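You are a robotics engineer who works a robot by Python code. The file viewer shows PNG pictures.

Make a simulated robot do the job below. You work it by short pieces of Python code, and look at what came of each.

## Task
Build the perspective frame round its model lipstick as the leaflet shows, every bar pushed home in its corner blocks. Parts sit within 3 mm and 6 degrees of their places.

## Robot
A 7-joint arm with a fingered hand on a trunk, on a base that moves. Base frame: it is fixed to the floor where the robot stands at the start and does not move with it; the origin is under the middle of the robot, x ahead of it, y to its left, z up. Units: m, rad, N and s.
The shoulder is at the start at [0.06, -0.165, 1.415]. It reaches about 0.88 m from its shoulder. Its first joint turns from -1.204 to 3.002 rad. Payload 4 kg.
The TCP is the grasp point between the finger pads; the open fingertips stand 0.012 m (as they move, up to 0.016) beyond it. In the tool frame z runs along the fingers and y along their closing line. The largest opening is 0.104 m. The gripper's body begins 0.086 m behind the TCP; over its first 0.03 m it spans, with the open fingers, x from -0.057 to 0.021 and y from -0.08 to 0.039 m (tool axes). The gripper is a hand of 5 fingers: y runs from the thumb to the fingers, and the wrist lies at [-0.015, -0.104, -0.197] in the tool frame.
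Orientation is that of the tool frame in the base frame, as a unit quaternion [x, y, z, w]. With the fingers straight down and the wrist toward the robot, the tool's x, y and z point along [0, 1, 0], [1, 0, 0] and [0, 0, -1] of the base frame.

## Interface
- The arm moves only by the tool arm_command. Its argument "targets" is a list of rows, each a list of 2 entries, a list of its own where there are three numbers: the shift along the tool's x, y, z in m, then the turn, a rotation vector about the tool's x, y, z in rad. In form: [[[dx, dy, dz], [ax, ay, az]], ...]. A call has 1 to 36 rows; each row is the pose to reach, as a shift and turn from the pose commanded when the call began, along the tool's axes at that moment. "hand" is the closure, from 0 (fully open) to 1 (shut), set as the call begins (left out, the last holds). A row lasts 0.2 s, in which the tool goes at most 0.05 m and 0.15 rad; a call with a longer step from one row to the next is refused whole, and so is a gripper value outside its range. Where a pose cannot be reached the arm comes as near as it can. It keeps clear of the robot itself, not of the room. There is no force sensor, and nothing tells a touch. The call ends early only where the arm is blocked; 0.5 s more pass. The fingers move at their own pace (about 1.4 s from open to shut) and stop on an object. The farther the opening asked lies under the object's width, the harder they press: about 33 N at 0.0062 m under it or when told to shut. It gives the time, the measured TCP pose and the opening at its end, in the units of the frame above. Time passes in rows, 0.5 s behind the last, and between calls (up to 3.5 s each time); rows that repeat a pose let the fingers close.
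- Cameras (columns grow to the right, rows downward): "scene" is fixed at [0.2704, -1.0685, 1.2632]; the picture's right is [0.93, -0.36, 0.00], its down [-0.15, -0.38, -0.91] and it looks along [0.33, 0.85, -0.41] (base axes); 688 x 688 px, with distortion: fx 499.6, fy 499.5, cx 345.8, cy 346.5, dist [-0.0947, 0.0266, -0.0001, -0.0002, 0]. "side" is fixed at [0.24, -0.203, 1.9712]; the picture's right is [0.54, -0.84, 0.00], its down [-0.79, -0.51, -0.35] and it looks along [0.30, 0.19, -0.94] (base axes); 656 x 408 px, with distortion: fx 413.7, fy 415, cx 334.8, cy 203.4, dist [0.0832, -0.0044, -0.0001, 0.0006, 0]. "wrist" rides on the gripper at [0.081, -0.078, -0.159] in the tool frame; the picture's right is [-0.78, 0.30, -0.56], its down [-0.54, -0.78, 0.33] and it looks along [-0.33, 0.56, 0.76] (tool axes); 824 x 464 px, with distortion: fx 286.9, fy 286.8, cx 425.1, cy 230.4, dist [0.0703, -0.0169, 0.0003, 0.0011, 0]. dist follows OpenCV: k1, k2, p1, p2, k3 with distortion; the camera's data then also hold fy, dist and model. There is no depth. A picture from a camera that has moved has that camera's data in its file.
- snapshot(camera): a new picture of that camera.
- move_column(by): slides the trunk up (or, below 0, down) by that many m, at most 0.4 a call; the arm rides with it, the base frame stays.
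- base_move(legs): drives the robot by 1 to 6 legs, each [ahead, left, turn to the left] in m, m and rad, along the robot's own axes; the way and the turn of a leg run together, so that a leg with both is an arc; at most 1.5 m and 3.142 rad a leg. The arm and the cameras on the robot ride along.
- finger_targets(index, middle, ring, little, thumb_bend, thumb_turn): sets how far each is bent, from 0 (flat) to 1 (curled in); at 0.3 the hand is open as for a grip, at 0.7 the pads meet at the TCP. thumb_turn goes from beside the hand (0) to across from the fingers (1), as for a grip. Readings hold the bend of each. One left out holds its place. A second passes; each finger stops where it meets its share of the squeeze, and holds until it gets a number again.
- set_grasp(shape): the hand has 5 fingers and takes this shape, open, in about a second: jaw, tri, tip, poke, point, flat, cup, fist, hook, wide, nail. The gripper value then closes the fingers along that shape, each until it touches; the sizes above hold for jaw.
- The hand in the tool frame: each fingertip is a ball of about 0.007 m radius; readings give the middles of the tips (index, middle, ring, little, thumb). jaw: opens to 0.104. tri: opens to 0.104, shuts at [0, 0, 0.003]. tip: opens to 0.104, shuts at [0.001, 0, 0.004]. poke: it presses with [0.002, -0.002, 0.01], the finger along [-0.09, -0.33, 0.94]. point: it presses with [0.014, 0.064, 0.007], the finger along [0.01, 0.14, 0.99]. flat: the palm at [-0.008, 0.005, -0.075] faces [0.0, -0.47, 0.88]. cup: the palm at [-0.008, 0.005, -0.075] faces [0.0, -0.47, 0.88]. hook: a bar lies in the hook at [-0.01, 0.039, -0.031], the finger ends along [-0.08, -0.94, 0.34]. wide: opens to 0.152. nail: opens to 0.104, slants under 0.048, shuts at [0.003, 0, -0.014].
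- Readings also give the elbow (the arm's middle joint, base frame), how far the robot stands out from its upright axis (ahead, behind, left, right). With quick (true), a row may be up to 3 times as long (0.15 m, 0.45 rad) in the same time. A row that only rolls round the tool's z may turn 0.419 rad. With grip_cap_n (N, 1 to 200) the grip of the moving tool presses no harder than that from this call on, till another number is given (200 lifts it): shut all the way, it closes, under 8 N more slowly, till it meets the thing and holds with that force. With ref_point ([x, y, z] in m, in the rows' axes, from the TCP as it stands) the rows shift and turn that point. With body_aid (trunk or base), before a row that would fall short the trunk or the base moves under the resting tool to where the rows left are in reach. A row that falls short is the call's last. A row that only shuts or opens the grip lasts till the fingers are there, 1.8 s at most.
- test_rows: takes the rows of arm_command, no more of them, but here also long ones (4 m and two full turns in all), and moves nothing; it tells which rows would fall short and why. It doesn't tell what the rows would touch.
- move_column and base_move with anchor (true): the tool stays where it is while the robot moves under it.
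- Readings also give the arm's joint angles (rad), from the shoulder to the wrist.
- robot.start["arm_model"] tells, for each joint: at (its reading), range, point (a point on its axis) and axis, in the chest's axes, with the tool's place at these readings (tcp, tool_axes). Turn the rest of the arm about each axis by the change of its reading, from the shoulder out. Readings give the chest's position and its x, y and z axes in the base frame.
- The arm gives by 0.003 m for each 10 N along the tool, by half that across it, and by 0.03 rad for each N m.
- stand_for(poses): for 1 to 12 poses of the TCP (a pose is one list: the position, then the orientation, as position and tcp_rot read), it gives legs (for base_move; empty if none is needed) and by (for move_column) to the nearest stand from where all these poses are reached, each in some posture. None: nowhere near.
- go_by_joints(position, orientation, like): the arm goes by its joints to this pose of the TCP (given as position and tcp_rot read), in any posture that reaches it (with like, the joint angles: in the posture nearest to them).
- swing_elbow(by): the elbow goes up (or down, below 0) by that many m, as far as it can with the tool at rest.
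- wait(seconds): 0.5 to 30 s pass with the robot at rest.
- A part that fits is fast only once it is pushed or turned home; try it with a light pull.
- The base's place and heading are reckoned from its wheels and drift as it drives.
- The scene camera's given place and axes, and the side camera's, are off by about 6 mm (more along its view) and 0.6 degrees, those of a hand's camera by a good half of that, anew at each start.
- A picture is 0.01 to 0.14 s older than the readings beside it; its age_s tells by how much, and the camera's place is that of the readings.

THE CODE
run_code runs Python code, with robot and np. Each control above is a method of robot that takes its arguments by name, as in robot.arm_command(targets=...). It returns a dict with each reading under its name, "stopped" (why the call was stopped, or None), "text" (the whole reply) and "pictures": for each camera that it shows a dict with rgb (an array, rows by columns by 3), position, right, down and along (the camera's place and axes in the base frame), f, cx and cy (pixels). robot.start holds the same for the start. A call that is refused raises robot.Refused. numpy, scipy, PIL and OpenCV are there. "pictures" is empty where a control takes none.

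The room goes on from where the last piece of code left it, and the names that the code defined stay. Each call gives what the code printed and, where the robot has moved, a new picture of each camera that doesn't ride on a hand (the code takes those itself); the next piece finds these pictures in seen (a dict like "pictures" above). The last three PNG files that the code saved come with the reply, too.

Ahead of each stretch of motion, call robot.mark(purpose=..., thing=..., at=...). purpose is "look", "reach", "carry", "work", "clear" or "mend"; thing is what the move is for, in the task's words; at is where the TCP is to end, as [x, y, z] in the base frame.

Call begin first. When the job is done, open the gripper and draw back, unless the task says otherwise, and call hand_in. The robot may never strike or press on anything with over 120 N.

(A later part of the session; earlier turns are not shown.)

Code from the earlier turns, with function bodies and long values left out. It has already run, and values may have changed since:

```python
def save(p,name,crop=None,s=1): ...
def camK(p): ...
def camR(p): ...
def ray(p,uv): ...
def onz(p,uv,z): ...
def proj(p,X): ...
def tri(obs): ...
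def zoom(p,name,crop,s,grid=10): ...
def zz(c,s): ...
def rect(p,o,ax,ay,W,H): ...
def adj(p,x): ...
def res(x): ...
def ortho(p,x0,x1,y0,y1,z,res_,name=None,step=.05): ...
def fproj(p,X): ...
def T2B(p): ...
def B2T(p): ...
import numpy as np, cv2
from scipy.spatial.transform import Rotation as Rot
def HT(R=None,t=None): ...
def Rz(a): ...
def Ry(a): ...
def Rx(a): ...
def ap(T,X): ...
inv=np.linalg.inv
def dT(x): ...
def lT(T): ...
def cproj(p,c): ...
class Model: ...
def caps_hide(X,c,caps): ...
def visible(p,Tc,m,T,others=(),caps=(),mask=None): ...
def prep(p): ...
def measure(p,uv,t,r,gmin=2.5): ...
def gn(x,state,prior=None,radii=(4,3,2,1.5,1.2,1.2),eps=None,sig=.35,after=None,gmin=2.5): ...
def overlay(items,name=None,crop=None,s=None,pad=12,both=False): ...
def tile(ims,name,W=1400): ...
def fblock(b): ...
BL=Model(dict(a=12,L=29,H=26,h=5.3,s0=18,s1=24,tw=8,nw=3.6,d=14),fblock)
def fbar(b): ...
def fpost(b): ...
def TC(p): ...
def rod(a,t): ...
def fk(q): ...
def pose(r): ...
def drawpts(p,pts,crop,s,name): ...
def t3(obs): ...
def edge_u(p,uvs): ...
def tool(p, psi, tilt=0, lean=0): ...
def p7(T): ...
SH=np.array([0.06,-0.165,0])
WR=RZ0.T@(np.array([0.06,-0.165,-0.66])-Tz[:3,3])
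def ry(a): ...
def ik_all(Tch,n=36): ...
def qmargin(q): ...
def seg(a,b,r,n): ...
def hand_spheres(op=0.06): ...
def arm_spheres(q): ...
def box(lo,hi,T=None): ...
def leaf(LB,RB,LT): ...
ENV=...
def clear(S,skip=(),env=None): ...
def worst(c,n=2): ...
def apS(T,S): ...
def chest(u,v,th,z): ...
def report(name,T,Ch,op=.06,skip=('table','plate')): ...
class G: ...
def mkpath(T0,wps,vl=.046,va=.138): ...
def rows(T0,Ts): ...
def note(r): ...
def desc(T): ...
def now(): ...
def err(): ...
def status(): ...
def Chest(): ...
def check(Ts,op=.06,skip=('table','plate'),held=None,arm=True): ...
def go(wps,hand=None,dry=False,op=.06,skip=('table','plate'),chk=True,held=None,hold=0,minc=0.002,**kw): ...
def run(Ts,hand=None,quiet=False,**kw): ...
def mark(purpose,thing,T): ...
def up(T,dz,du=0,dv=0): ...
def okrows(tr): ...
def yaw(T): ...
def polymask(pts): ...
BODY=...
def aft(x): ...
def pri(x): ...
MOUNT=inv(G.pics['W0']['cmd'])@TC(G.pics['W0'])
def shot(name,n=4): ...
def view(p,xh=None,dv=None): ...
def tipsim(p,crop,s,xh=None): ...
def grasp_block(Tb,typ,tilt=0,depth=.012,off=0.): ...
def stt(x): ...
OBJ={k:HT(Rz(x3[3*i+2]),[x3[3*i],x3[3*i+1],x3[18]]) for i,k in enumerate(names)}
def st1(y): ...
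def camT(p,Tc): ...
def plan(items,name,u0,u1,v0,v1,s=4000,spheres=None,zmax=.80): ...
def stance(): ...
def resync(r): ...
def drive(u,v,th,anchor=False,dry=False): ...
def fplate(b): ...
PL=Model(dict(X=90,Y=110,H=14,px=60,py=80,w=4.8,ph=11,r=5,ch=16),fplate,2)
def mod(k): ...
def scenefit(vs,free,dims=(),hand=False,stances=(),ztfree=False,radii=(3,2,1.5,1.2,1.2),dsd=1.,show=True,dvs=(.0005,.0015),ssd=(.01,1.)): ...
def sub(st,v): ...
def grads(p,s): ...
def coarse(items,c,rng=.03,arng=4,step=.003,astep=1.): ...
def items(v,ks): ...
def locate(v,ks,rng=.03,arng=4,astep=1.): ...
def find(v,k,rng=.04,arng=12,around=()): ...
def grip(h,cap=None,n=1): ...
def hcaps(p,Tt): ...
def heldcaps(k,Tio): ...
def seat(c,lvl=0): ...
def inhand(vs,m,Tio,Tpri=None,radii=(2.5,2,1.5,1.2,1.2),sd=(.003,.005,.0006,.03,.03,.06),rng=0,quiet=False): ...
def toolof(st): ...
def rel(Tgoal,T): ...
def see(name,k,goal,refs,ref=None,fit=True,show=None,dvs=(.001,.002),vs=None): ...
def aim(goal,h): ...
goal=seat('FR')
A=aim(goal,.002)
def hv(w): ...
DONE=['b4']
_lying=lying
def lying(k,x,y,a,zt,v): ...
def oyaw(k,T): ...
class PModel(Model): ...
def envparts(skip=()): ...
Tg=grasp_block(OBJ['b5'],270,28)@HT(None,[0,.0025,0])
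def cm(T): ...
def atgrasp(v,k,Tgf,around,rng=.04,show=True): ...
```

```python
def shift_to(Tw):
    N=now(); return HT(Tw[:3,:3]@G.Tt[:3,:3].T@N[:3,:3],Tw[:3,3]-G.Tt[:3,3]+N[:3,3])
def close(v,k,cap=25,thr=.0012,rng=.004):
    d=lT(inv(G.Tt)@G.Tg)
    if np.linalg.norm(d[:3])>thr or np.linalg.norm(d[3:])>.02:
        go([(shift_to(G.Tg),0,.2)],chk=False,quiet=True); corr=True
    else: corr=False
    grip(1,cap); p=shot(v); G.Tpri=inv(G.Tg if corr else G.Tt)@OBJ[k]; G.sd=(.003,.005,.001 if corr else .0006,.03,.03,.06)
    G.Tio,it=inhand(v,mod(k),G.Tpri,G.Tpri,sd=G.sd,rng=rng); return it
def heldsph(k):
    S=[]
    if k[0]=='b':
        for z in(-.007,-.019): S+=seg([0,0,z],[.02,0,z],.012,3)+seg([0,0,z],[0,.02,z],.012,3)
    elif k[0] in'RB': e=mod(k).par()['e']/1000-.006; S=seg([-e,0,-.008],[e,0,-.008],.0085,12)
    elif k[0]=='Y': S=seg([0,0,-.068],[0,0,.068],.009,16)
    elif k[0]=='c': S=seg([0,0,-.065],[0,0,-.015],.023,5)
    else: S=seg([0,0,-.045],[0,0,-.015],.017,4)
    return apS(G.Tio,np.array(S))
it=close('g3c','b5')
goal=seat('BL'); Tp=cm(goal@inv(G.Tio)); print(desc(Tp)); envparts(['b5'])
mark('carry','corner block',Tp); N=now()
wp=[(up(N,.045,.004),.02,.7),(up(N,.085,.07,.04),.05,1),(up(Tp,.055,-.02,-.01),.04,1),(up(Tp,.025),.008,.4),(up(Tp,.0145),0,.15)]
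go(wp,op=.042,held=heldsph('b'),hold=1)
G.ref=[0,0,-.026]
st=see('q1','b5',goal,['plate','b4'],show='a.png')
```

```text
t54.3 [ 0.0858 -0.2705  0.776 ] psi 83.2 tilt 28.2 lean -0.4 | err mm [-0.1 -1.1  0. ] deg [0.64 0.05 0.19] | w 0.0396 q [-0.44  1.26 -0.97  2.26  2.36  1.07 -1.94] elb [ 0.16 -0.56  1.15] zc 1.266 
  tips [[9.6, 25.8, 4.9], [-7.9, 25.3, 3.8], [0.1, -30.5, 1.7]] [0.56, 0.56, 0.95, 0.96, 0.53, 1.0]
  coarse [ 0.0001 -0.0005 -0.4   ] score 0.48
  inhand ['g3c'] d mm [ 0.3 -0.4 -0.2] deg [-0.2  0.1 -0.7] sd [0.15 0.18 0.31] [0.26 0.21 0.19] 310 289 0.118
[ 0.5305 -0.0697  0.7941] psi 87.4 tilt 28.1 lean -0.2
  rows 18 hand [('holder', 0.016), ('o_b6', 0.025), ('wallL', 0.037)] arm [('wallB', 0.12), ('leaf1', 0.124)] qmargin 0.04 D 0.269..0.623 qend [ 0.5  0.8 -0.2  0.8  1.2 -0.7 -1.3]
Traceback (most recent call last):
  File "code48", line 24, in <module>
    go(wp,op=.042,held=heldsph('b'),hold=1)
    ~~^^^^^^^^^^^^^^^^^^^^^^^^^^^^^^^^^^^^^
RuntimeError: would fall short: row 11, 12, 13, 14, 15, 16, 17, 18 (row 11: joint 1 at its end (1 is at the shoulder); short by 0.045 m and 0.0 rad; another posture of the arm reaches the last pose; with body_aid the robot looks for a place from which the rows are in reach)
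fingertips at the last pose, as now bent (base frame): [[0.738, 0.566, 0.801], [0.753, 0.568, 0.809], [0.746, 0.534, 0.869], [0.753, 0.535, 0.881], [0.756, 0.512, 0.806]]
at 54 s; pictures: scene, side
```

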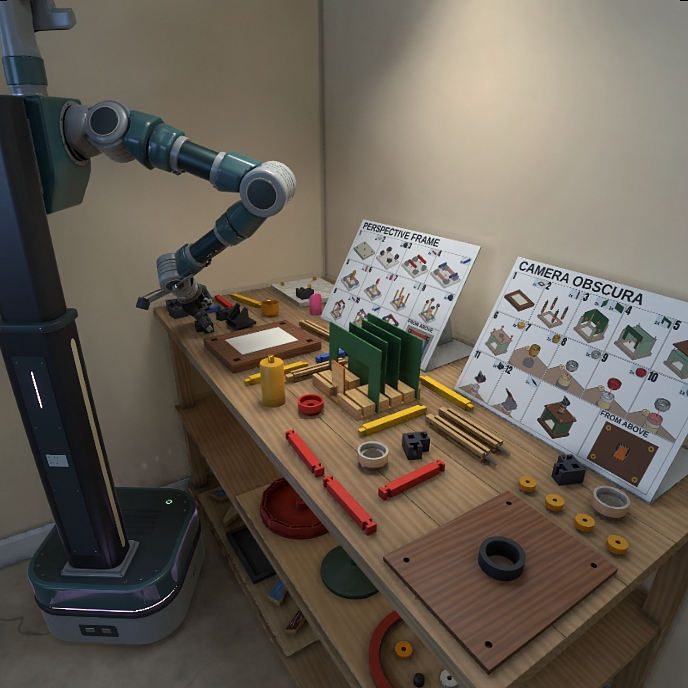

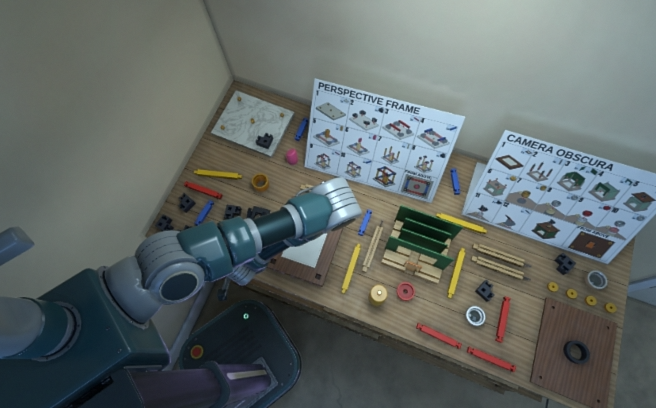

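```python
def jac(q):
    T,ps,ax=fk(q); return T,np.r_[np.cross(ax,T[:3,3]-ps).T,ax.T]
def track(q,Ts,Ch=None,sub=4):
    Ch=Chest() if Ch is None else Ch; out=[]; q=np.array(q,float); Tp=fk(q)[0]
    for T in Ts:
        Tc=inv(Ch)@T
        for i in range(12):
            Tn,J=jac(q); e=np.r_[Tc[:3,3]-Tn[:3,3],Rot.from_matrix(Tc[:3,:3]@Tn[:3,:3].T).as_rotvec()]
            dq=J.T@np.linalg.solve(J@J.T+1e-5*np.eye(6),e); q=q+dq*min(1,.06/(abs(dq).max()+1e-9))
        out.append(q.copy())
    return np.array(out)
Ts=mkpath(now(),wp); Ch=Chest()
print(np.round(track(G.q,Ts)[[3,6,9,12,-1]],2))
for s,q in ik_all(inv(Ch)@now(),36):
    if q[5]>0 and q[1]<1.57:
        Q=track(q,Ts); print(int(np.degrees(s)),np.round(q,2),'elb',np.round(ap(Ch,fk(q)[1][3]),2),'end',np.round(Q[-1],1),'q2max %.2f'%Q[:,1].max(),'marg %.2f'%min(qmargin(x) for x in Q),'clr %.3f'%min(min(clear(apS(Ch,arm_spheres(x))).values()) for x in Q),'step %.2f'%abs(np.diff(Q,axis=0)).max())
```

```text
[[-0.32  1.55 -0.82  2.41  2.71  0.98 -1.96]
 [-0.14  1.53 -0.65  2.09  3.12  0.61 -2.25]
 [ 0.3   1.32 -0.78  1.62  3.85  0.42 -3.12]
 [ 0.65  1.09 -0.91  1.11  4.51  0.44 -3.95]
 [ 0.7   0.92 -0.85  0.8   4.71  0.46 -4.31]]
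-140 [ 0.95  1.13 -2.55  2.26  2.46  1.42 -1.55] elb [ 0.23 -0.42  1.16] end [ 1.3  0.9 -2.3  0.8  3.5 -0.2 -2.2] q2max 1.59 marg -0.64 clr 0.126 step 0.19
-130 [ 0.66  1.24 -2.21  2.26  2.42  1.31 -1.68] elb [ 0.22 -0.46  1.16] end [ 1.4  0.8 -2.6  0.8  4.1 -0.3 -2.6] q2max 1.58 marg -1.29 clr 0.117 step 0.29
-120 [ 0.17  1.3  -1.65  2.26  2.4   1.21 -1.8 ] elb [ 0.2  -0.51  1.16] end [ 0.9  1.  -1.3  0.8  5.1  0.3 -4.4] q2max 1.58 marg -2.22 clr 0.119 step 0.40
-110 [-0.36  1.27 -1.05  2.26  2.38  1.09 -1.93] elb [ 0.17 -0.55  1.15] end [ 0.7  0.9 -0.9  0.8  4.7  0.4 -4.3] q2max 1.58 marg -1.88 clr 0.118 step 0.34
-100 [-0.7   1.16 -0.66  2.26  2.39  0.98 -2.07] elb [ 0.13 -0.58  1.14] end [ 0.7  0.9 -0.7  0.8  4.6  0.5 -4.3] q2max 1.60 marg -1.76 clr 0.118 step 0.31
-90 [-0.87  1.03 -0.42  2.26  2.41  0.87 -2.22] elb [ 0.09 -0.61  1.13] end [-1.9  2.2  1.1  0.8  3.  -0.2 -1.8] q2max 2.18 marg -0.77 clr 0.127 step 0.25
-80 [-0.96  0.89 -0.26  2.26  2.46  0.77 -2.39] elb [ 0.05 -0.63  1.12] end [ 0.6  0.9 -0.7  0.8  4.6  0.5 -4.3] q2max 1.45 marg -1.74 clr 0.118 step 0.31
-70 [-1.    0.74 -0.15  2.26  2.55  0.67 -2.58] elb [-0.   -0.64  1.11] end [ 0.6  0.9 -0.7  0.8  4.6  0.5 -4.3] q2max 1.36 marg -1.72 clr 0.118 step 0.30
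-60 [-1.02  0.58 -0.05  2.26  2.67  0.59 -2.82] elb [-0.05 -0.65  1.1 ] end [ 0.6  0.9 -0.6  0.8  4.5  0.5 -4.3] q2max 1.28 marg -1.67 clr 0.118 step 0.28
-20 [-0.95 -0.02  0.27  2.26 -2.78  0.55  2.2 ] elb [-0.23 -0.57  1.05] end [ 0.5  0.6  0.1  0.8 -2.3  0.8  1.8] q2max 0.62 marg 0.08 clr 0.120 step 0.19
-10 [-0.91 -0.17  0.36  2.26 -2.62  0.62  1.94] elb [-0.26 -0.54  1.04] end [ 0.6  0.5  0.3  0.8 -2.4  0.9  1.7] q2max 0.53 marg 0.09 clr 0.104 step 0.19
0 [-0.84 -0.31  0.46  2.26 -2.51  0.7   1.72] elb [-0.29 -0.5   1.04] end [ 0.6  0.5  0.4  0.8 -2.5  0.9  1.6] q2max 0.47 marg 0.08 clr 0.097 step 0.19
at 54 s; pictures: none, as the robot has not moved
```

```python
def jcheck(qa,qb,op=.05,held=None,Ch=None):
    Ch=Chest() if Ch is None else Ch; hs=hand_spheres(op); hs=hs if held is None else np.r_[hs,held]; H={};A={};Pp=[]
    for t in np.linspace(0,1,25):
        q=qa*(1-t)+qb*t; T=Ch@fk(q)[0]; Pp.append(T)
        for k,v in clear(apS(T,hs)).items(): H[k]=min(H.get(k,9),v)
        for k,v in clear(apS(Ch,arm_spheres(q))).items(): A[k]=min(A.get(k,9),v)
    X=np.array([T[:3,3] for T in Pp]); d=X[-1]-X[0]; d/=np.linalg.norm(d); dev=np.linalg.norm(np.cross(X-X[0],d),axis=1).max()
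    rot=max(np.degrees(Rot.from_matrix(T[:3,:3]@Pp[0][:3,:3].T).magnitude()) for T in Pp)
    return worst(H,2),worst(A,1),'dev %.3f'%dev,'zmin %.3f zmax %.3f'%(X[:,2].min(),X[:,2].max()),'rot %.0f'%rot
N=now(); wp1=[(up(N,.045,.004),.02,.7),(up(N,.095,.05,.035),0,1)]
T1=go(wp1,dry=True,op=.042,held=heldsph('b')); qa=track(G.q,T1)[-1]; print(np.round(qa,2))
He=up(Tp,.075,-.04,-.03)
for s,q in ik_all(inv(Ch)@He,36):
    if q[5]<0 and -1.9<s<.4 and q[1]<1.5: print(int(round(np.degrees(s))),np.round(q,2),*jcheck(qa,q,.042,heldsph('b')))
```

```text
rows 6 hand [('o_b6', 0.025), ('holder', 0.025), ('o_b6y', 0.042)] arm [('wood', 0.132), ('table', 0.152)] qmargin 0.02 D 0.249..0.308 qend [-0.1  1.6 -1.1  2.5  2.7  1.1 -2. ]
  test: every row is in reach
fingertips at the last pose, as now bent (base frame): [[0.393, 0.316, 0.863], [0.408, 0.317, 0.871], [0.399, 0.284, 0.931], [0.406, 0.284, 0.943], [0.407, 0.261, 0.868]]
[-0.34  1.56 -0.84  2.49  2.69  1.07 -1.96]
-100 [ 1.15  1.26 -1.69  1.27  1.45 -0.25 -0.54] [('holder', 0.031), ('plate', 0.041)] [('holder', 0.102)] dev 0.088 zmin 0.837 zmax 0.871 rot 25
-90 [ 0.83  1.25 -1.24  1.27  1.36 -0.35 -0.6 ] [('holder', 0.032), ('wallL', 0.048)] [('holder', 0.112)] dev 0.091 zmin 0.854 zmax 0.871 rot 27
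-80 [ 0.57  1.2  -0.86  1.27  1.29 -0.46 -0.67] [('holder', 0.032), ('wallL', 0.038)] [('holder', 0.119)] dev 0.104 zmin 0.866 zmax 0.881 rot 30
-70 [ 0.41  1.12 -0.56  1.27  1.21 -0.56 -0.74] [('wallL', 0.025), ('holder', 0.032)] [('holder', 0.124)] dev 0.121 zmin 0.869 zmax 0.895 rot 33
-60 [ 0.32  1.03 -0.34  1.27  1.13 -0.66 -0.81] [('wallL', 0.01), ('holder', 0.032)] [('leaf1', 0.128)] dev 0.141 zmin 0.869 zmax 0.911 rot 36
-50 [ 0.27  0.93 -0.16  1.27  1.05 -0.75 -0.88] [('wallL', -0.004), ('holder', 0.032)] [('leaf1', 0.127)] dev 0.160 zmin 0.869 zmax 0.929 rot 40
-40 [ 0.26  0.83 -0.01  1.27  0.97 -0.84 -0.96] [('wallL', -0.017), ('holder', 0.032)] [('leaf1', 0.126)] dev 0.181 zmin 0.869 zmax 0.950 rot 43
-30 [ 0.27  0.73  0.13  1.27  0.88 -0.93 -1.05] [('wallL', -0.029), ('holder', 0.032)] [('leaf1', 0.126)] dev 0.201 zmin 0.869 zmax 0.973 rot 47
-20 [ 0.29  0.63  0.26  1.27  0.79 -1.01 -1.13] [('wallL', -0.039), ('holder', 0.032)] [('leaf1', 0.126)] dev 0.222 zmin 0.869 zmax 0.999 rot 50
-10 [ 0.33  0.54  0.38  1.27  0.7  -1.08 -1.22] [('wallL', -0.048), ('holder', 0.032)] [('holder', 0.12)] dev 0.244 zmin 0.869 zmax 1.027 rot 54
0 [ 0.38  0.45  0.5   1.27  0.6  -1.14 -1.32] [('wallL', -0.053), ('holder', 0.032)] [('holder', 0.119)] dev 0.267 zmin 0.869 zmax 1.059 rot 58
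10 [ 0.44  0.36  0.62  1.27  0.5  -1.2  -1.42] [('wallL', -0.057), ('holder', 0.032)] [('holder', 0.119)] dev 0.291 zmin 0.869 zmax 1.095 rot 62
20 [ 0.5   0.28  0.74  1.27  0.4  -1.25 -1.52] [('wallL', -0.058), ('holder', 0.032)] [('holder', 0.119)] dev 0.318 zmin 0.869 zmax 1.134 rot 67
at 54 s; pictures: scene, side
```

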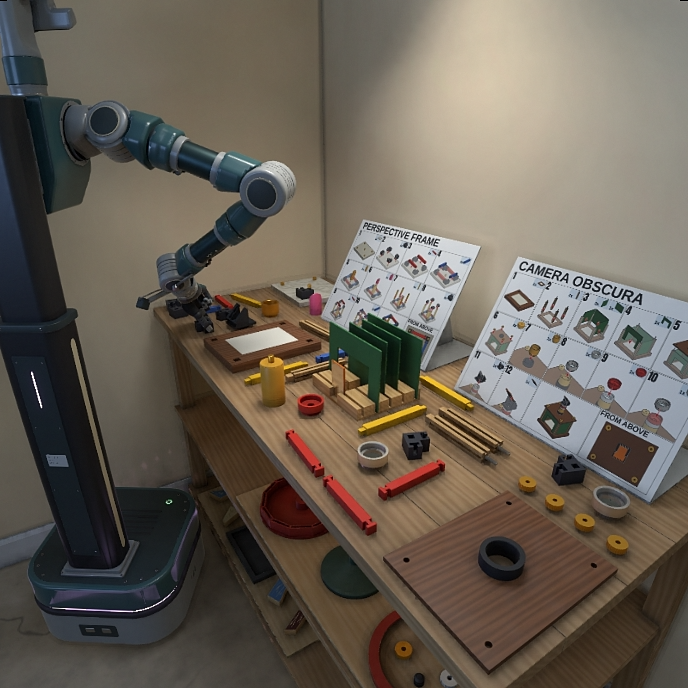

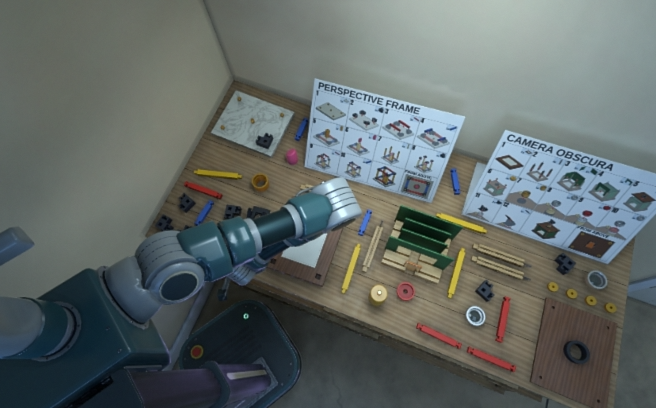

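```python
mark('carry','corner block',Tp)
go([(up(N,.045,.004),.02,.7),(up(N,.10,.07,.035),0,1)],op=.042,held=heldsph('b'))
He=up(Tp,.085,-.07,-.055); Ch=Chest()
c=[(s,q) for s,q in ik_all(inv(Ch)@He,36) if q[5]<0 and abs(np.degrees(s)+70)<3 and q[1]<1.5][0][1]; res_=jcheck(G.q,c,.042,heldsph('b')); print(np.round(c,2),res_)
def byjoints(T,like):
    B=G.TB@T; r=robot.go_by_joints(position=[float(a) for a in B[:3,3]],orientation=[float(a) for a in Rot.from_matrix(B[:3,:3]).as_quat()],like=[float(a) for a in like])
    G.cmd=B; note(r); status(); return r
if res_[0][0][1]>.025:
    r=byjoints(He,c); print(r['text'][:150])
```

```text
rows 6 hand [('holder', 0.02), ('o_b6', 0.025), ('o_b6y', 0.042)] arm [('wood', 0.133), ('table', 0.154)] qmargin 0.04 D 0.256..0.306 qend [-1.   1.8 -0.2  2.5  2.7  1.1 -1.7]
t56.3 [ 0.1559 -0.2366  0.8737] psi 82.8 tilt 28.4 lean 0.1 | err mm [-0.  -2.3 -2.3] deg [ 0.1  -0.08 -0.17] | w 0.0333 q [-0.33  1.63 -0.83  2.47  2.7   1.02 -1.89] elb [ 0.21 -0.52  1.27] zc 1.266 
[ 0.13  1.17 -0.31  1.47  1.1  -0.59 -0.61] ([('holder', 0.033), ('wallL', 0.035)], [('leaf1', 0.134)], 'dev 0.138', 'zmin 0.876 zmax 0.913', 'rot 35')
Traceback (most recent call last):
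  File "code51", line 10, in <module>
    r=byjoints(He,c); print(r['text'][:150])
  File "code51", line 7, in byjoints
    B=G.TB@T; r=robot.go_by_joints(position=[float(a) for a in B[:3,3]],orientation=[float(a) for a in Rot.from_matrix(B[:3,:3]).as_quat()],like=[float(a) for a in like])
                ~~~~~~~~~~~~~~~~~~^^^^^^^^^^^^^^^^^^^^^^^^^^^^^^^^^^^^^^^^^^^^^^^^^^^^^^^^^^^^^^^^^^^^^^^^^^^^^^^^^^^^^^^^^^^^^^^^^^^^^^^^^^^^^^^^^^^^^^^^^^^^^^^^^^^^^^^^
Refused: it found no way there; nothing moved
at 56 s; pictures: scene, side
```

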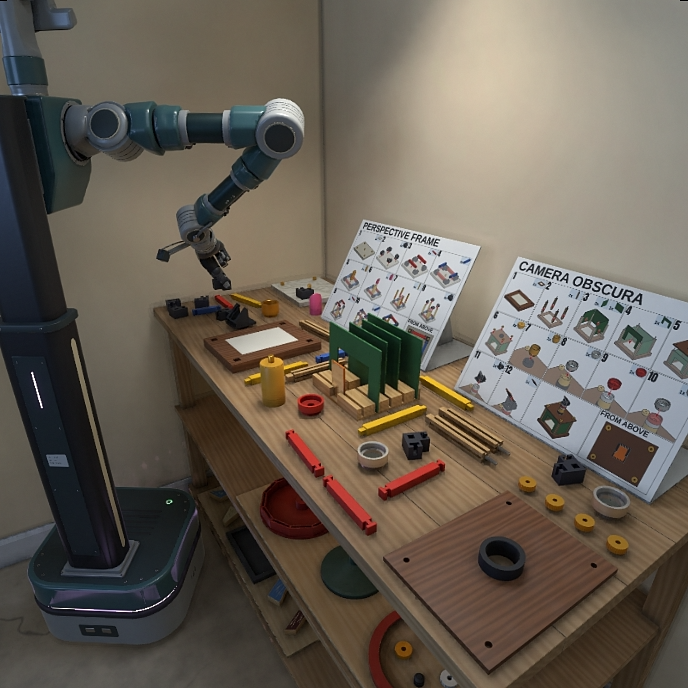

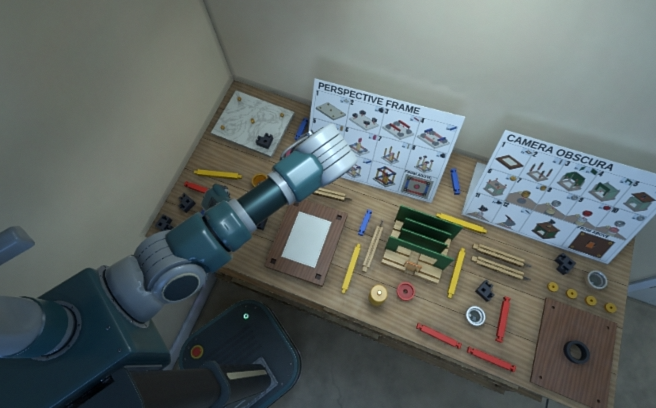

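```python
shot('q0'); G.Tio,it=inhand('q0',BL,G.Tio,G.Tpri,sd=(.003,.005,.002,.05,.05,.06),rng=.004); print(G.r['fingertips'])
for pos in ([.42,-.19,.90],[.40,-.22,.92],[.45,-.17,.90]):
    He=HT(Tp[:3,:3],pos)
    for s,q in ik_all(inv(Ch)@He,36):
        if q[5]<0 and -1.8<s<-1.0 and q[1]<1.5: print(pos,int(round(np.degrees(s))),np.round(q,2),*jcheck(G.q,q,.042,heldsph('b')))
```

```text
coarse [ 0.0001 -0.0002 -0.4   ] score 0.54
  inhand ['q0'] d mm [ 0.3 -0.5  0.1] deg [ 0.3 -0.1 -0.9] sd [0.13 0.16 0.28] [0.28 0.21 0.18] 312 295 0.111
[[0.0073, 0.0213, 0.0034], [-0.0087, 0.0228, 0.0025], [-0.0253, -0.0052, -0.066], [-0.0374, -0.0067, -0.0702], [0.0, -0.0278, 0.0025]]
[0.42, -0.19, 0.9] -90 [-0.72  1.41  0.27  1.72  1.06 -0.38 -0.33] [('holder', 0.033), ('o_b6', 0.068)] [('leaf1', 0.149)] dev 0.136 zmin 0.876 zmax 0.913 rot 34
[0.42, -0.19, 0.9] -80 [-0.57  1.29  0.24  1.72  1.09 -0.5  -0.48] [('holder', 0.033), ('wallL', 0.059)] [('leaf1', 0.147)] dev 0.152 zmin 0.876 zmax 0.921 rot 36
[0.42, -0.19, 0.9] -70 [-0.47  1.16  0.27  1.72  1.08 -0.62 -0.6 ] [('holder', 0.033), ('wallL', 0.044)] [('leaf1', 0.146)] dev 0.171 zmin 0.876 zmax 0.932 rot 39
[0.42, -0.19, 0.9] -60 [-0.39  1.04  0.31  1.72  1.05 -0.74 -0.7 ] [('wallL', 0.028), ('holder', 0.033)] [('leaf1', 0.146)] dev 0.190 zmin 0.876 zmax 0.945 rot 42
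[0.4, -0.22, 0.92] -80 [-0.93  1.24  0.61  1.84  1.11 -0.52 -0.5 ] [('holder', 0.033), ('wallL', 0.06)] [('holder', 0.159)] dev 0.164 zmin 0.876 zmax 0.932 rot 38
[0.4, -0.22, 0.92] -70 [-0.73  1.13  0.54  1.84  1.11 -0.65 -0.62] [('holder', 0.033), ('wallL', 0.045)] [('holder', 0.16)] dev 0.182 zmin 0.876 zmax 0.943 rot 41
[0.4, -0.22, 0.92] -60 [-0.59  1.01  0.53  1.84  1.08 -0.77 -0.72] [('wallL', 0.031), ('holder', 0.033)] [('holder', 0.162)] dev 0.202 zmin 0.876 zmax 0.958 rot 44
[0.45, -0.17, 0.9] -90 [-0.1   1.44 -0.32  1.59  1.21 -0.38 -0.46] [('holder', 0.033), ('o_b6', 0.068)] [('leaf1', 0.129)] dev 0.117 zmin 0.876 zmax 0.905 rot 30
[0.45, -0.17, 0.9] -80 [-0.22  1.32 -0.07  1.59  1.19 -0.5  -0.57] [('holder', 0.033), ('wallL', 0.06)] [('leaf1', 0.128)] dev 0.137 zmin 0.876 zmax 0.914 rot 33
[0.45, -0.17, 0.9] -70 [-0.23  1.2   0.06  1.59  1.15 -0.61 -0.66] [('holder', 0.033), ('wallL', 0.043)] [('leaf1', 0.127)] dev 0.157 zmin 0.876 zmax 0.925 rot 36
[0.45, -0.17, 0.9] -60 [-0.2   1.08  0.15  1.59  1.1  -0.73 -0.75] [('wallL', 0.026), ('holder', 0.033)] [('leaf1', 0.126)] dev 0.178 zmin 0.876 zmax 0.939 rot 39
at 56 s; pictures: none, as the robot has not moved
```

```python
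He=HT(Tp[:3,:3],[.45,-.17,.90])
for sw in(-80,-90):
    c=[q for s,q in ik_all(inv(Ch)@He,36) if q[5]<0 and abs(np.degrees(s)-sw)<3 and q[1]<1.5][0]
    try: r=byjoints(He,c); break
    except robot.Refused as e: print(sw,e)
```

```text
-80 it found no way there; nothing moved
-90 it found no way there; nothing moved
at 56 s; pictures: scene, side
```

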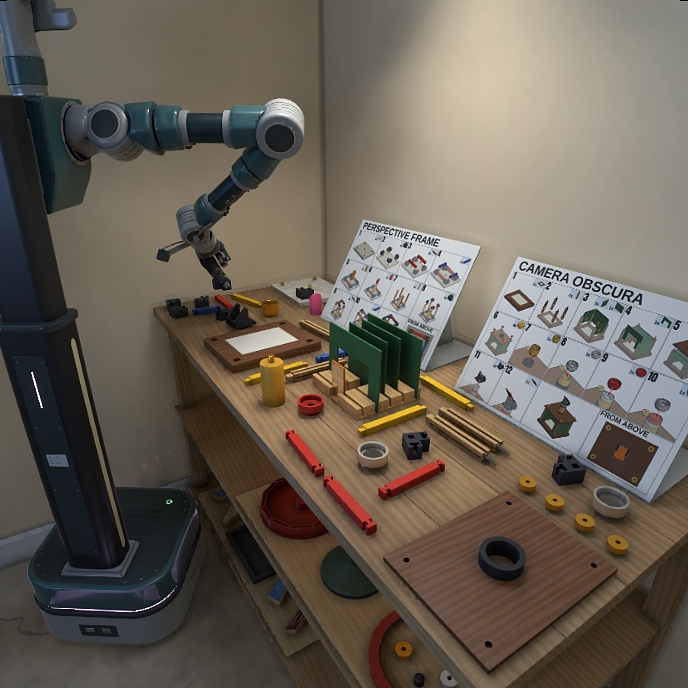

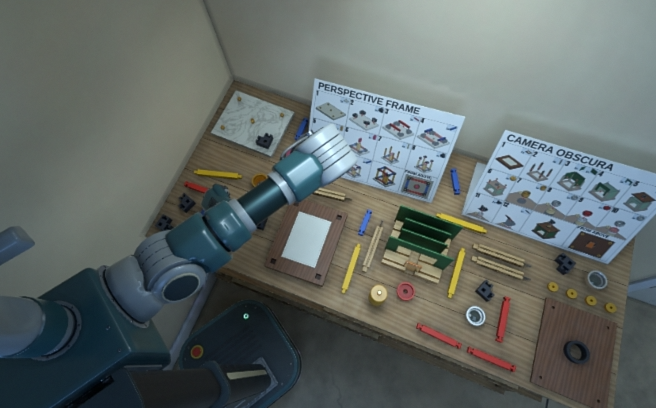

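```python
for pos in ([.42,-.2,.87],[.45,-.15,.87],[.38,-.22,.87]):
  for tl in (0,8,15):
    T=tool(pos,87,tl); Ts=mkpath(now(),[(T,0,1)]); Q=track(G.q,Ts); tr=robot.test_rows(targets=rows(now(),Ts))
    print(pos,tl,np.round(Q[-1],2),'marg %.2f'%min(qmargin(x) for x in Q),'q2max %.2f'%Q[:,1].max(),'step %.2f'%abs(np.diff(Q,axis=0)).max(),tr['text'][:70].split('\n')[0])
```

```text
[0.42, -0.2, 0.87] 0 [-1.13  1.84  0.26  1.3   3.05 -0.53 -1.63] marg -0.18 q2max 1.84 step 0.31 every row is in reach
[0.42, -0.2, 0.87] 8 [-0.97  1.81  0.12  1.43  3.   -0.33 -1.68] marg -0.14 q2max 1.81 step 0.25 every row is in reach
[0.42, -0.2, 0.87] 15 [-0.86  1.79  0.01  1.53  3.02 -0.16 -1.78] marg -0.15 q2max 1.79 step 0.23 every row is in reach
[0.45, -0.15, 0.87] 0 [-1.31  2.07  0.25  1.1   3.44 -0.61 -1.78] marg -0.58 q2max 2.07 step 0.29 would fall short: row 7, 8, 9 (row 7: joint 1, 5 at its end (1 is at t
[0.45, -0.15, 0.87] 8 [-1.21  2.04  0.2   1.25  3.46 -0.4  -1.92] marg -0.60 q2max 2.04 step 0.30 would fall short: row 8, 9 (row 8: joint 1, 5 at its end (1 is at the 
[0.45, -0.15, 0.87] 15 [-1.16  1.99  0.21  1.36  3.53 -0.22 -2.11] marg -0.67 q2max 1.99 step 0.35 would fall short: row 8, 9 (row 8: joint 1, 5 at its end (1 is at the 
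[0.38, -0.22, 0.87] 0 [-0.63  1.6  -0.02  1.49  2.45 -0.5  -1.24] marg 0.07 q2max 1.83 step 0.27 every row is in reach
[0.38, -0.22, 0.87] 8 [-0.46  1.72 -0.34  1.61  2.71 -0.25 -1.49] marg 0.07 q2max 1.83 step 0.23 every row is in reach
[0.38, -0.22, 0.87] 15 [-0.39  1.74 -0.45  1.7   2.78 -0.07 -1.61] marg 0.07 q2max 1.82 step 0.20 every row is in reach
at 56 s; pictures: scene, side
```

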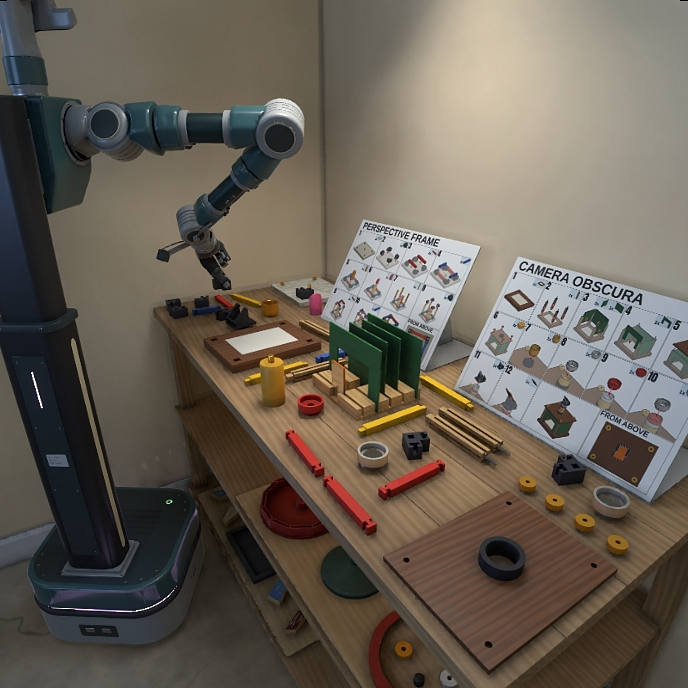

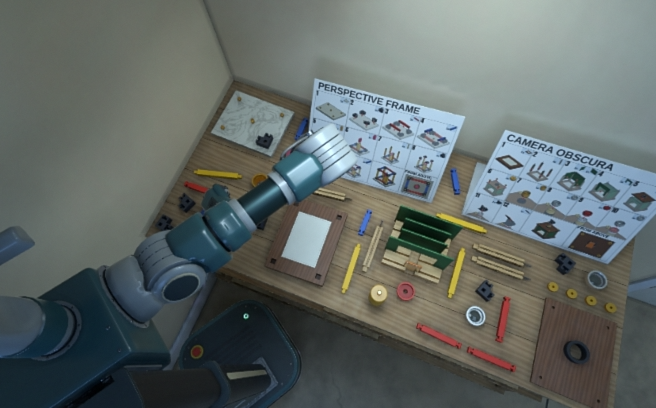

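```python
print(np.round(G.q,2))
for s,q in ik_all(inv(Ch)@now(),36):
    if q[5]>0 and q[1]<1.57 and -2.2<s<0:
        print(int(round(np.degrees(s))),np.round(q,2),'elbz %.2f'%ap(Ch,fk(q)[1][3])[2])
        for pos,tl in (([.38,-.24,.87],0),([.38,-.22,.87],10),([.36,-.26,.87],15),([.42,-.2,.87],0)):
            Q=track(q,mkpath(now(),[(tool(pos,87,tl),0,1)]))
            print('    ',pos,tl,np.round(Q[-1],2),'marg %.2f'%min(qmargin(x) for x in Q),'q2max %.2f'%Q[:,1].max(),'step %.2f'%abs(np.diff(Q,axis=0)).max())
```

```text
[-0.33  1.63 -0.83  2.47  2.7   1.02 -1.89]
-120 [ 2.59  1.5   2.53  2.47  2.7   1.02 -1.88] elbz 1.27
     [0.38, -0.24, 0.87] 0 [ 3.5   1.53  2.1   1.49  2.52 -0.51 -1.32] marg -0.53 q2max 1.53 step 0.37
     [0.38, -0.22, 0.87] 10 [ 2.84  1.45  2.68  1.63  2.5  -0.22 -1.33] marg -0.11 q2max 1.45 step 0.24
     [0.36, -0.26, 0.87] 15 [ 3.93  1.41  1.58  1.78  2.13 -0.13 -1.11] marg -0.96 q2max 1.43 step 0.67
     [0.42, -0.2, 0.87] 0 [ 1.95  1.35  3.52  1.3   2.91 -0.53 -1.53] marg -0.96 q2max 1.44 step 0.43
-40 [-0.85  0.38  0.34  2.47 -2.83  0.9   2.69] elbz 1.04
     [0.38, -0.24, 0.87] 0 [-0.4   1.05  0.38  1.5  -1.54  1.03  2.21] marg 0.07 q2max 1.05 step 0.26
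     [0.38, -0.22, 0.87] 10 [-0.43  1.02  0.38  1.64 -1.75  0.9   2.3 ] marg 0.07 q2max 1.02 step 0.20
     [0.36, -0.26, 0.87] 15 [-0.72  0.98  0.56  1.78 -1.78  0.79  2.29] marg 0.07 q2max 0.98 step 0.23
     [0.42, -0.2, 0.87] 0 [-0.03  1.04  0.15  1.3  -1.6   1.11  2.18] marg 0.07 q2max 1.04 step 0.21
-30 [-0.79  0.23  0.4   2.47 -2.76  0.96  2.49] elbz 1.02
     [0.38, -0.24, 0.87] 0 [-0.27  0.89  0.48  1.5  -1.73  1.23  2.2 ] marg 0.07 q2max 0.89 step 0.21
     [0.38, -0.22, 0.87] 10 [-0.3   0.83  0.47  1.64 -1.9   1.11  2.24] marg 0.07 q2max 0.83 step 0.17
     [0.36, -0.26, 0.87] 15 [-0.53  0.8   0.61  1.78 -1.9   1.01  2.21] marg 0.07 q2max 0.80 step 0.19
     [0.42, -0.2, 0.87] 0 [ 0.02  0.89  0.3   1.3  -1.79  1.26  2.16] marg 0.07 q2max 0.89 step 0.21
-20 [-0.72  0.09  0.45  2.47 -2.7   1.02  2.3 ] elbz 1.00
     [0.38, -0.24, 0.87] 0 [-0.15  0.75  0.57  1.5  -1.89  1.38  2.16] marg 0.07 q2max 0.75 step 0.20
     [0.38, -0.22, 0.87] 10 [-0.18  0.69  0.56  1.64 -2.03  1.27  2.17] marg 0.07 q2max 0.69 step 0.17
     [0.36, -0.26, 0.87] 15 [-0.39  0.65  0.67  1.78 -2.01  1.18  2.13] marg 0.07 q2max 0.65 step 0.16
     [0.42, -0.2, 0.87] 0 [ 0.09  0.77  0.43  1.3  -1.95  1.39  2.12] marg 0.07 q2max 0.77 step 0.21
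-10 [-0.65 -0.06  0.52  2.47 -2.66  1.1   2.13] elbz 0.98
     [0.38, -0.24, 0.87] 0 [-0.05  0.64  0.66  1.5  -2.03  1.52  2.1 ] marg 0.07 q2max 0.64 step 0.20
     [0.38, -0.22, 0.87] 10 [-0.08  0.57  0.64  1.64 -2.15  1.41  2.09] marg 0.07 q2max 0.57 step 0.17
     [0.36, -0.26, 0.87] 15 [-0.27  0.53  0.74  1.78 -2.11  1.33  2.04] marg 0.07 q2max 0.53 step 0.16
     [0.42, -0.2, 0.87] 0 [ 0.17  0.67  0.55  1.3  -2.1   1.5   2.06] marg 0.07 q2max 0.67 step 0.21
at 56 s; pictures: none, as the robot has not moved
```

```python
import itertools
out=[]
for u,v,z,tl,mid in itertools.product((.34,.38,.41),(-.25,-.22,-.19),(.835,.85),(0,10),(0,1)):
    T=tool([u,v,z],87,tl); w_=[(T,0,1)] if not mid else [(tool([.24,(v-.236)/2+.01,z+.005],85,tl*.5+6),.05,1),(T,0,1)]
    Q=track(G.q,mkpath(now(),w_)); out.append((Q[-1,1],u,v,z,tl,mid,np.round(Q[-1],2),round(min(qmargin(x) for x in Q),2),round(Q[:,1].max(),2),round(abs(np.diff(Q,axis=0)).max(),2)))
for o_ in sorted(out,key=lambda o:o[0])[:14]: print(*o_[1:])
```

```text
0.41 -0.25 0.835 0 1 [ 0.34  1.49 -1.    1.28  2.55 -0.6  -1.43] 0.07 1.77 0.31
0.41 -0.25 0.835 0 0 [ 0.38  1.49 -1.05  1.28  2.56 -0.6  -1.44] 0.08 1.81 0.35
0.41 -0.25 0.85 0 1 [ 0.32  1.52 -0.97  1.32  2.54 -0.61 -1.4 ] 0.07 1.81 0.32
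0.41 -0.25 0.85 0 0 [ 0.37  1.52 -1.02  1.32  2.54 -0.61 -1.41] 0.08 1.83 0.31
0.38 -0.25 0.835 0 1 [ 0.34  1.55 -1.08  1.42  2.61 -0.49 -1.46] 0.08 1.77 0.32
0.38 -0.25 0.835 0 0 [ 0.44  1.55 -1.18  1.42  2.62 -0.49 -1.46] 0.07 1.81 0.37
0.41 -0.25 0.835 10 1 [ 0.34  1.56 -1.08  1.44  2.58 -0.34 -1.53] 0.08 1.76 0.28
0.41 -0.25 0.835 10 0 [ 0.42  1.56 -1.17  1.44  2.58 -0.34 -1.53] 0.08 1.8 0.37
0.38 -0.25 0.85 0 0 [ 0.41  1.59 -1.13  1.46  2.6  -0.5  -1.42] 0.07 1.83 0.34
0.38 -0.25 0.85 0 1 [ 0.32  1.59 -1.05  1.46  2.6  -0.5  -1.42] 0.07 1.81 0.33
0.41 -0.25 0.85 10 0 [ 0.39  1.59 -1.12  1.47  2.55 -0.35 -1.48] 0.07 1.81 0.31
0.41 -0.25 0.85 10 1 [ 0.31  1.59 -1.04  1.47  2.56 -0.35 -1.48] 0.07 1.8 0.29
0.38 -0.25 0.835 10 0 [ 0.53  1.6  -1.32  1.57  2.59 -0.24 -1.52] 0.07 1.79 0.45
0.38 -0.25 0.835 10 1 [ 0.42  1.61 -1.22  1.57  2.61 -0.24 -1.53] 0.08 1.76 0.29
at 56 s; pictures: none, as the robot has not moved
```

```python
w_=[(tool([.25,-.235,.85],85,6),.05,.9),(tool([.41,-.245,.842],87,0),0,.9)]
go(w_,op=.042,held=heldsph('b'))
Ch=Chest()
for s,q in ik_all(inv(Ch)@now(),36):
    if q[5]<0 and -2.3<s<.3: print(int(round(np.degrees(s))),np.round(q,2),np.round(ap(Ch,fk(q)[1][3]),2),worst(clear(apS(Ch,arm_spheres(q))),1))
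```

```text
rows 9 hand [('holder', 0.017), ('o_b4y', 0.018), ('o_b4', 0.018)] arm [('leaf1', 0.056), ('wallB', 0.157)] qmargin 0.05 D 0.265..0.550 qend [-0.   1.5 -0.6  1.3  2.4 -0.6 -1.3]
t58.9 [ 0.4093 -0.2447  0.8414] psi 87.1 tilt 0.0 lean -0.2 | err mm [-0.7  0.3 -0.6] deg [ 0.23 -0.03  0.11] | w 0.0320 q [ 0.5   1.51 -1.18  1.31  2.57 -0.59 -1.43] elb [ 0.22 -0.51  1.24] zc 1.266 
-110 [ 1.18  1.51 -1.9   1.3   2.66 -0.57 -1.48] [ 0.22 -0.5   1.24] [('leaf1', 0.06)]
-100 [-0.02  1.46 -0.56  1.3   2.39 -0.63 -1.32] [ 0.21 -0.52  1.22] [('leaf1', 0.056)]
-90 [-0.26  1.37 -0.18  1.3   2.17 -0.72 -1.21] [ 0.2  -0.53  1.19] [('leaf1', 0.054)]
-80 [-0.3   1.27 -0.    1.3   1.98 -0.81 -1.13] [ 0.19 -0.53  1.16] [('leaf1', 0.052)]
-70 [-0.28  1.16  0.12  1.3   1.81 -0.91 -1.09] [ 0.17 -0.53  1.13] [('leaf1', 0.051)]
-60 [-0.24  1.06  0.23  1.3   1.66 -1.02 -1.07] [ 0.16 -0.53  1.1 ] [('leaf1', 0.051)]
-50 [-0.19  0.96  0.32  1.3   1.52 -1.13 -1.06] [ 0.15 -0.52  1.07] [('leaf1', 0.051)]
-40 [-0.13  0.87  0.42  1.3   1.39 -1.24 -1.08] [ 0.14 -0.5   1.05] [('leaf1', 0.051)]
-30 [-0.06  0.78  0.51  1.3   1.26 -1.34 -1.1 ] [ 0.13 -0.48  1.03] [('leaf1', 0.052)]
-20 [ 0.01  0.69  0.6   1.3   1.13 -1.45 -1.14] [ 0.12 -0.45  1.01] [('leaf1', 0.052)]
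-10 [ 0.09  0.61  0.7   1.3   1.   -1.54 -1.2 ] [ 0.11 -0.43  0.99] [('leaf1', 0.053)]
0 [ 0.17  0.53  0.79  1.3   0.86 -1.63 -1.26] [ 0.11 -0.4   0.98] [('leaf1', 0.055)]
10 [ 0.26  0.46  0.89  1.3   0.72 -1.71 -1.34] [ 0.1  -0.37  0.98] [('leaf1', 0.057)]
at 59 s; pictures: scene, side
```

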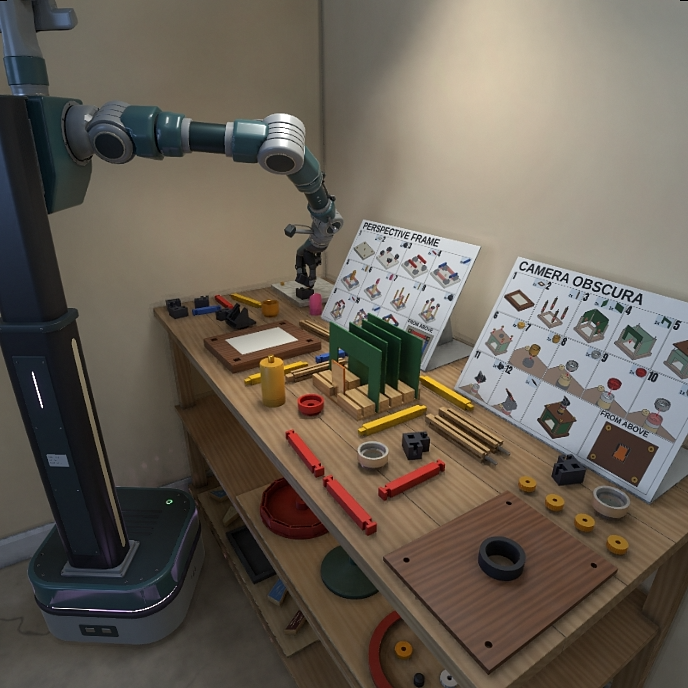

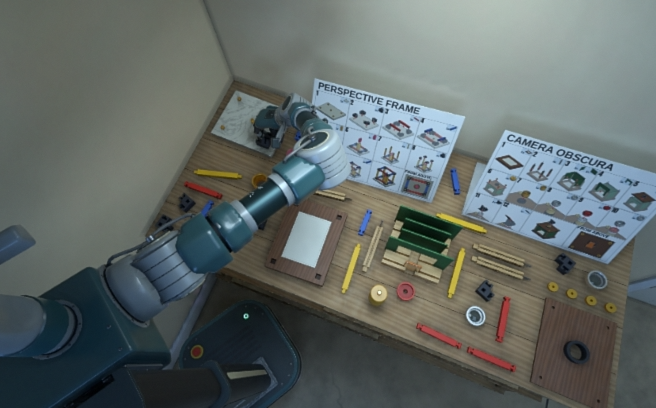

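```python
def swing(by):
    r=robot.swing_elbow(by=by); note(r); status(); return r
r=swing(-.21)
def check(Ts,op=.06,skip=('table','plate'),held=None,arm=True):
    Ch=Chest(); hs=hand_spheres(op); H={};A={}
    if held is not None: hs=np.r_[hs,held]
    Q=track(G.q,Ts,Ch); Dm=[np.linalg.norm(ap(inv(Ch)@T,WR)-SH) for T in Ts]
    for T,q in zip(Ts,Q):
        for k,v in clear(apS(T,hs),skip).items(): H[k]=min(H.get(k,9),v)
        for k,v in clear(apS(Ch,arm_spheres(q))).items(): A[k]=min(A.get(k,9),v)
    mg=min(qmargin(q) for q in Q)
    print('  rows',len(Ts),'hand',worst(H,3),'arm',worst(A,1),'marg %.2f'%mg,'D %.2f..%.3f'%(min(Dm),max(Dm)),'q2max %.2f q6max %.2f'%(Q[:,1].max(),Q[:,5].max()),'qend',np.round(Q[-1],1))
    return min(min(H.values()),min(A.values())),mg
if G.q[1]<1.1:
    wp=[(up(Tp,.05,-.02,-.02),.04,1),(up(Tp,.025),.008,.4),(up(Tp,.0145),0,.15)]
    go(wp,op=.042,held=heldsph('b'),hold=1)
    G.ref=[0,0,-.026]; G.sd=(.003,.005,.001,.03,.03,.06)
    st=see('q1','b5',goal,['plate','b4'],show='a.png')
```

```text
t61.6 [ 0.4087 -0.2452  0.8404] psi 87.1 tilt 0.0 lean -0.2 | err mm [-1.3 -0.2 -1.6] deg [ 0.23 -0.03  0.11] | w 0.0320 q [-0.06  0.76  0.53  1.31  1.25 -1.36 -1.11] elb [ 0.12 -0.48  1.02] zc 1.265 
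  rows 11 hand [('o_b4', 0.018), ('o_b4y', 0.018), ('tip', 0.032)] arm [('leaf1', 0.051)] marg 0.68 D 0.55..0.621 q2max 0.76 q6max -0.80 qend [ 0.5  0.6  0.1  0.8  0.9 -0.8 -1.4]
t64.9 [ 0.53   -0.0712  0.8086] psi 87.5 tilt 27.8 lean -0.4 | err mm [-0.5 -1.5  0. ] deg [0.24 0.26 0.09] | w 0.0317 q [ 0.52  0.62  0.11  0.83  0.9  -0.8  -1.36] elb [ 0.16 -0.33  1.03] zc 1.265 
  inhand ['q1'] d mm [ 1.1 -0.5  0.2] deg [ 0.2 -0.2 -0.3] sd [0.13 0.14 0.27] [0.32 0.23 0.22] 285 257 0.105
  q1 part-goal [-1.38 -2.07 14.23] [ 0.06 -0.1  -0.4 ] | tool-cmd [-2.02 -2.62 -0.03] [0.19 0.19 0.13] | pic-cmd [-0.89 -0.41 -0.54]
at 65 s; pictures: scene, side, a.png
```

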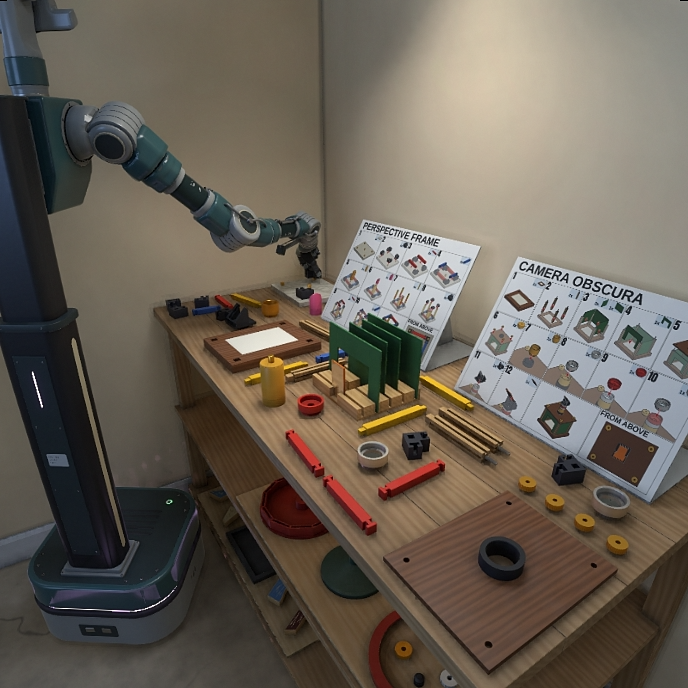

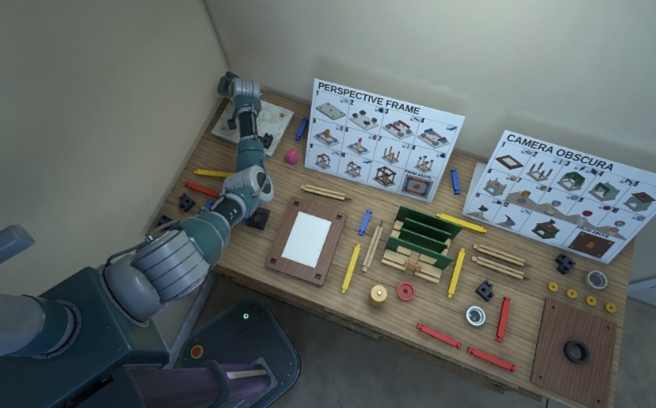

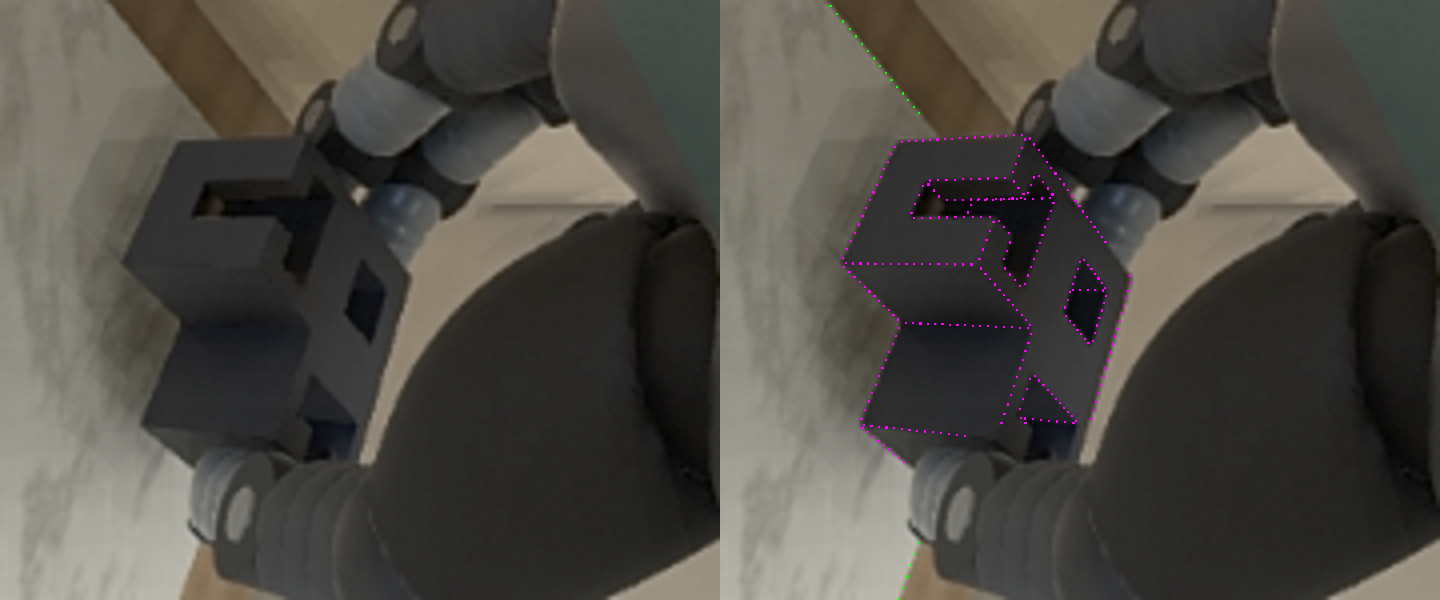

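```python
overlay(st,'a.png',s=2)
st2,_=scenefit({'q1':['plate']},[],dvs=(.003,.004),show=False); print(rel(goal@HT(None,G.ref),toolof(st2)@G.Tio@HT(None,G.ref)))
Tc=st2[0]['Tc']; p=G.pics['q1']
def fit6(p,Tc,k,T,sd=(.002,.002,.002,.03,.03,.06),others=(),radii=(2.5,2,1.5,1.2,1.2)):
    cp=hcaps(p,Tc@inv(MOUNT@dT(G.xh)))
    f=lambda x:[dict(p=p,Tc=Tc,m=mod(k),T=T@dT(x),caps=cp,mask=BODY,others=others)]
    x,info=gn(np.zeros(6),f,prior=lambda x:x/np.array(sd),radii=radii,gmin=1.5); print('  fit6',k,*rel(T,T@dT(x)),'sd',np.round(info['sd'][:3]*1000,2),info['n'],info['inl']); return T@dT(x),f(x)
try: fit6(p,Tc,'b4',seat('FR'))
except Exception as e: print(e)
```

```text
(array([-1.32, -1.83, 14.02]), array([-0.11, -0.13, -0.47]))
need at least one array to concatenate
at 65 s; pictures: a.png
```

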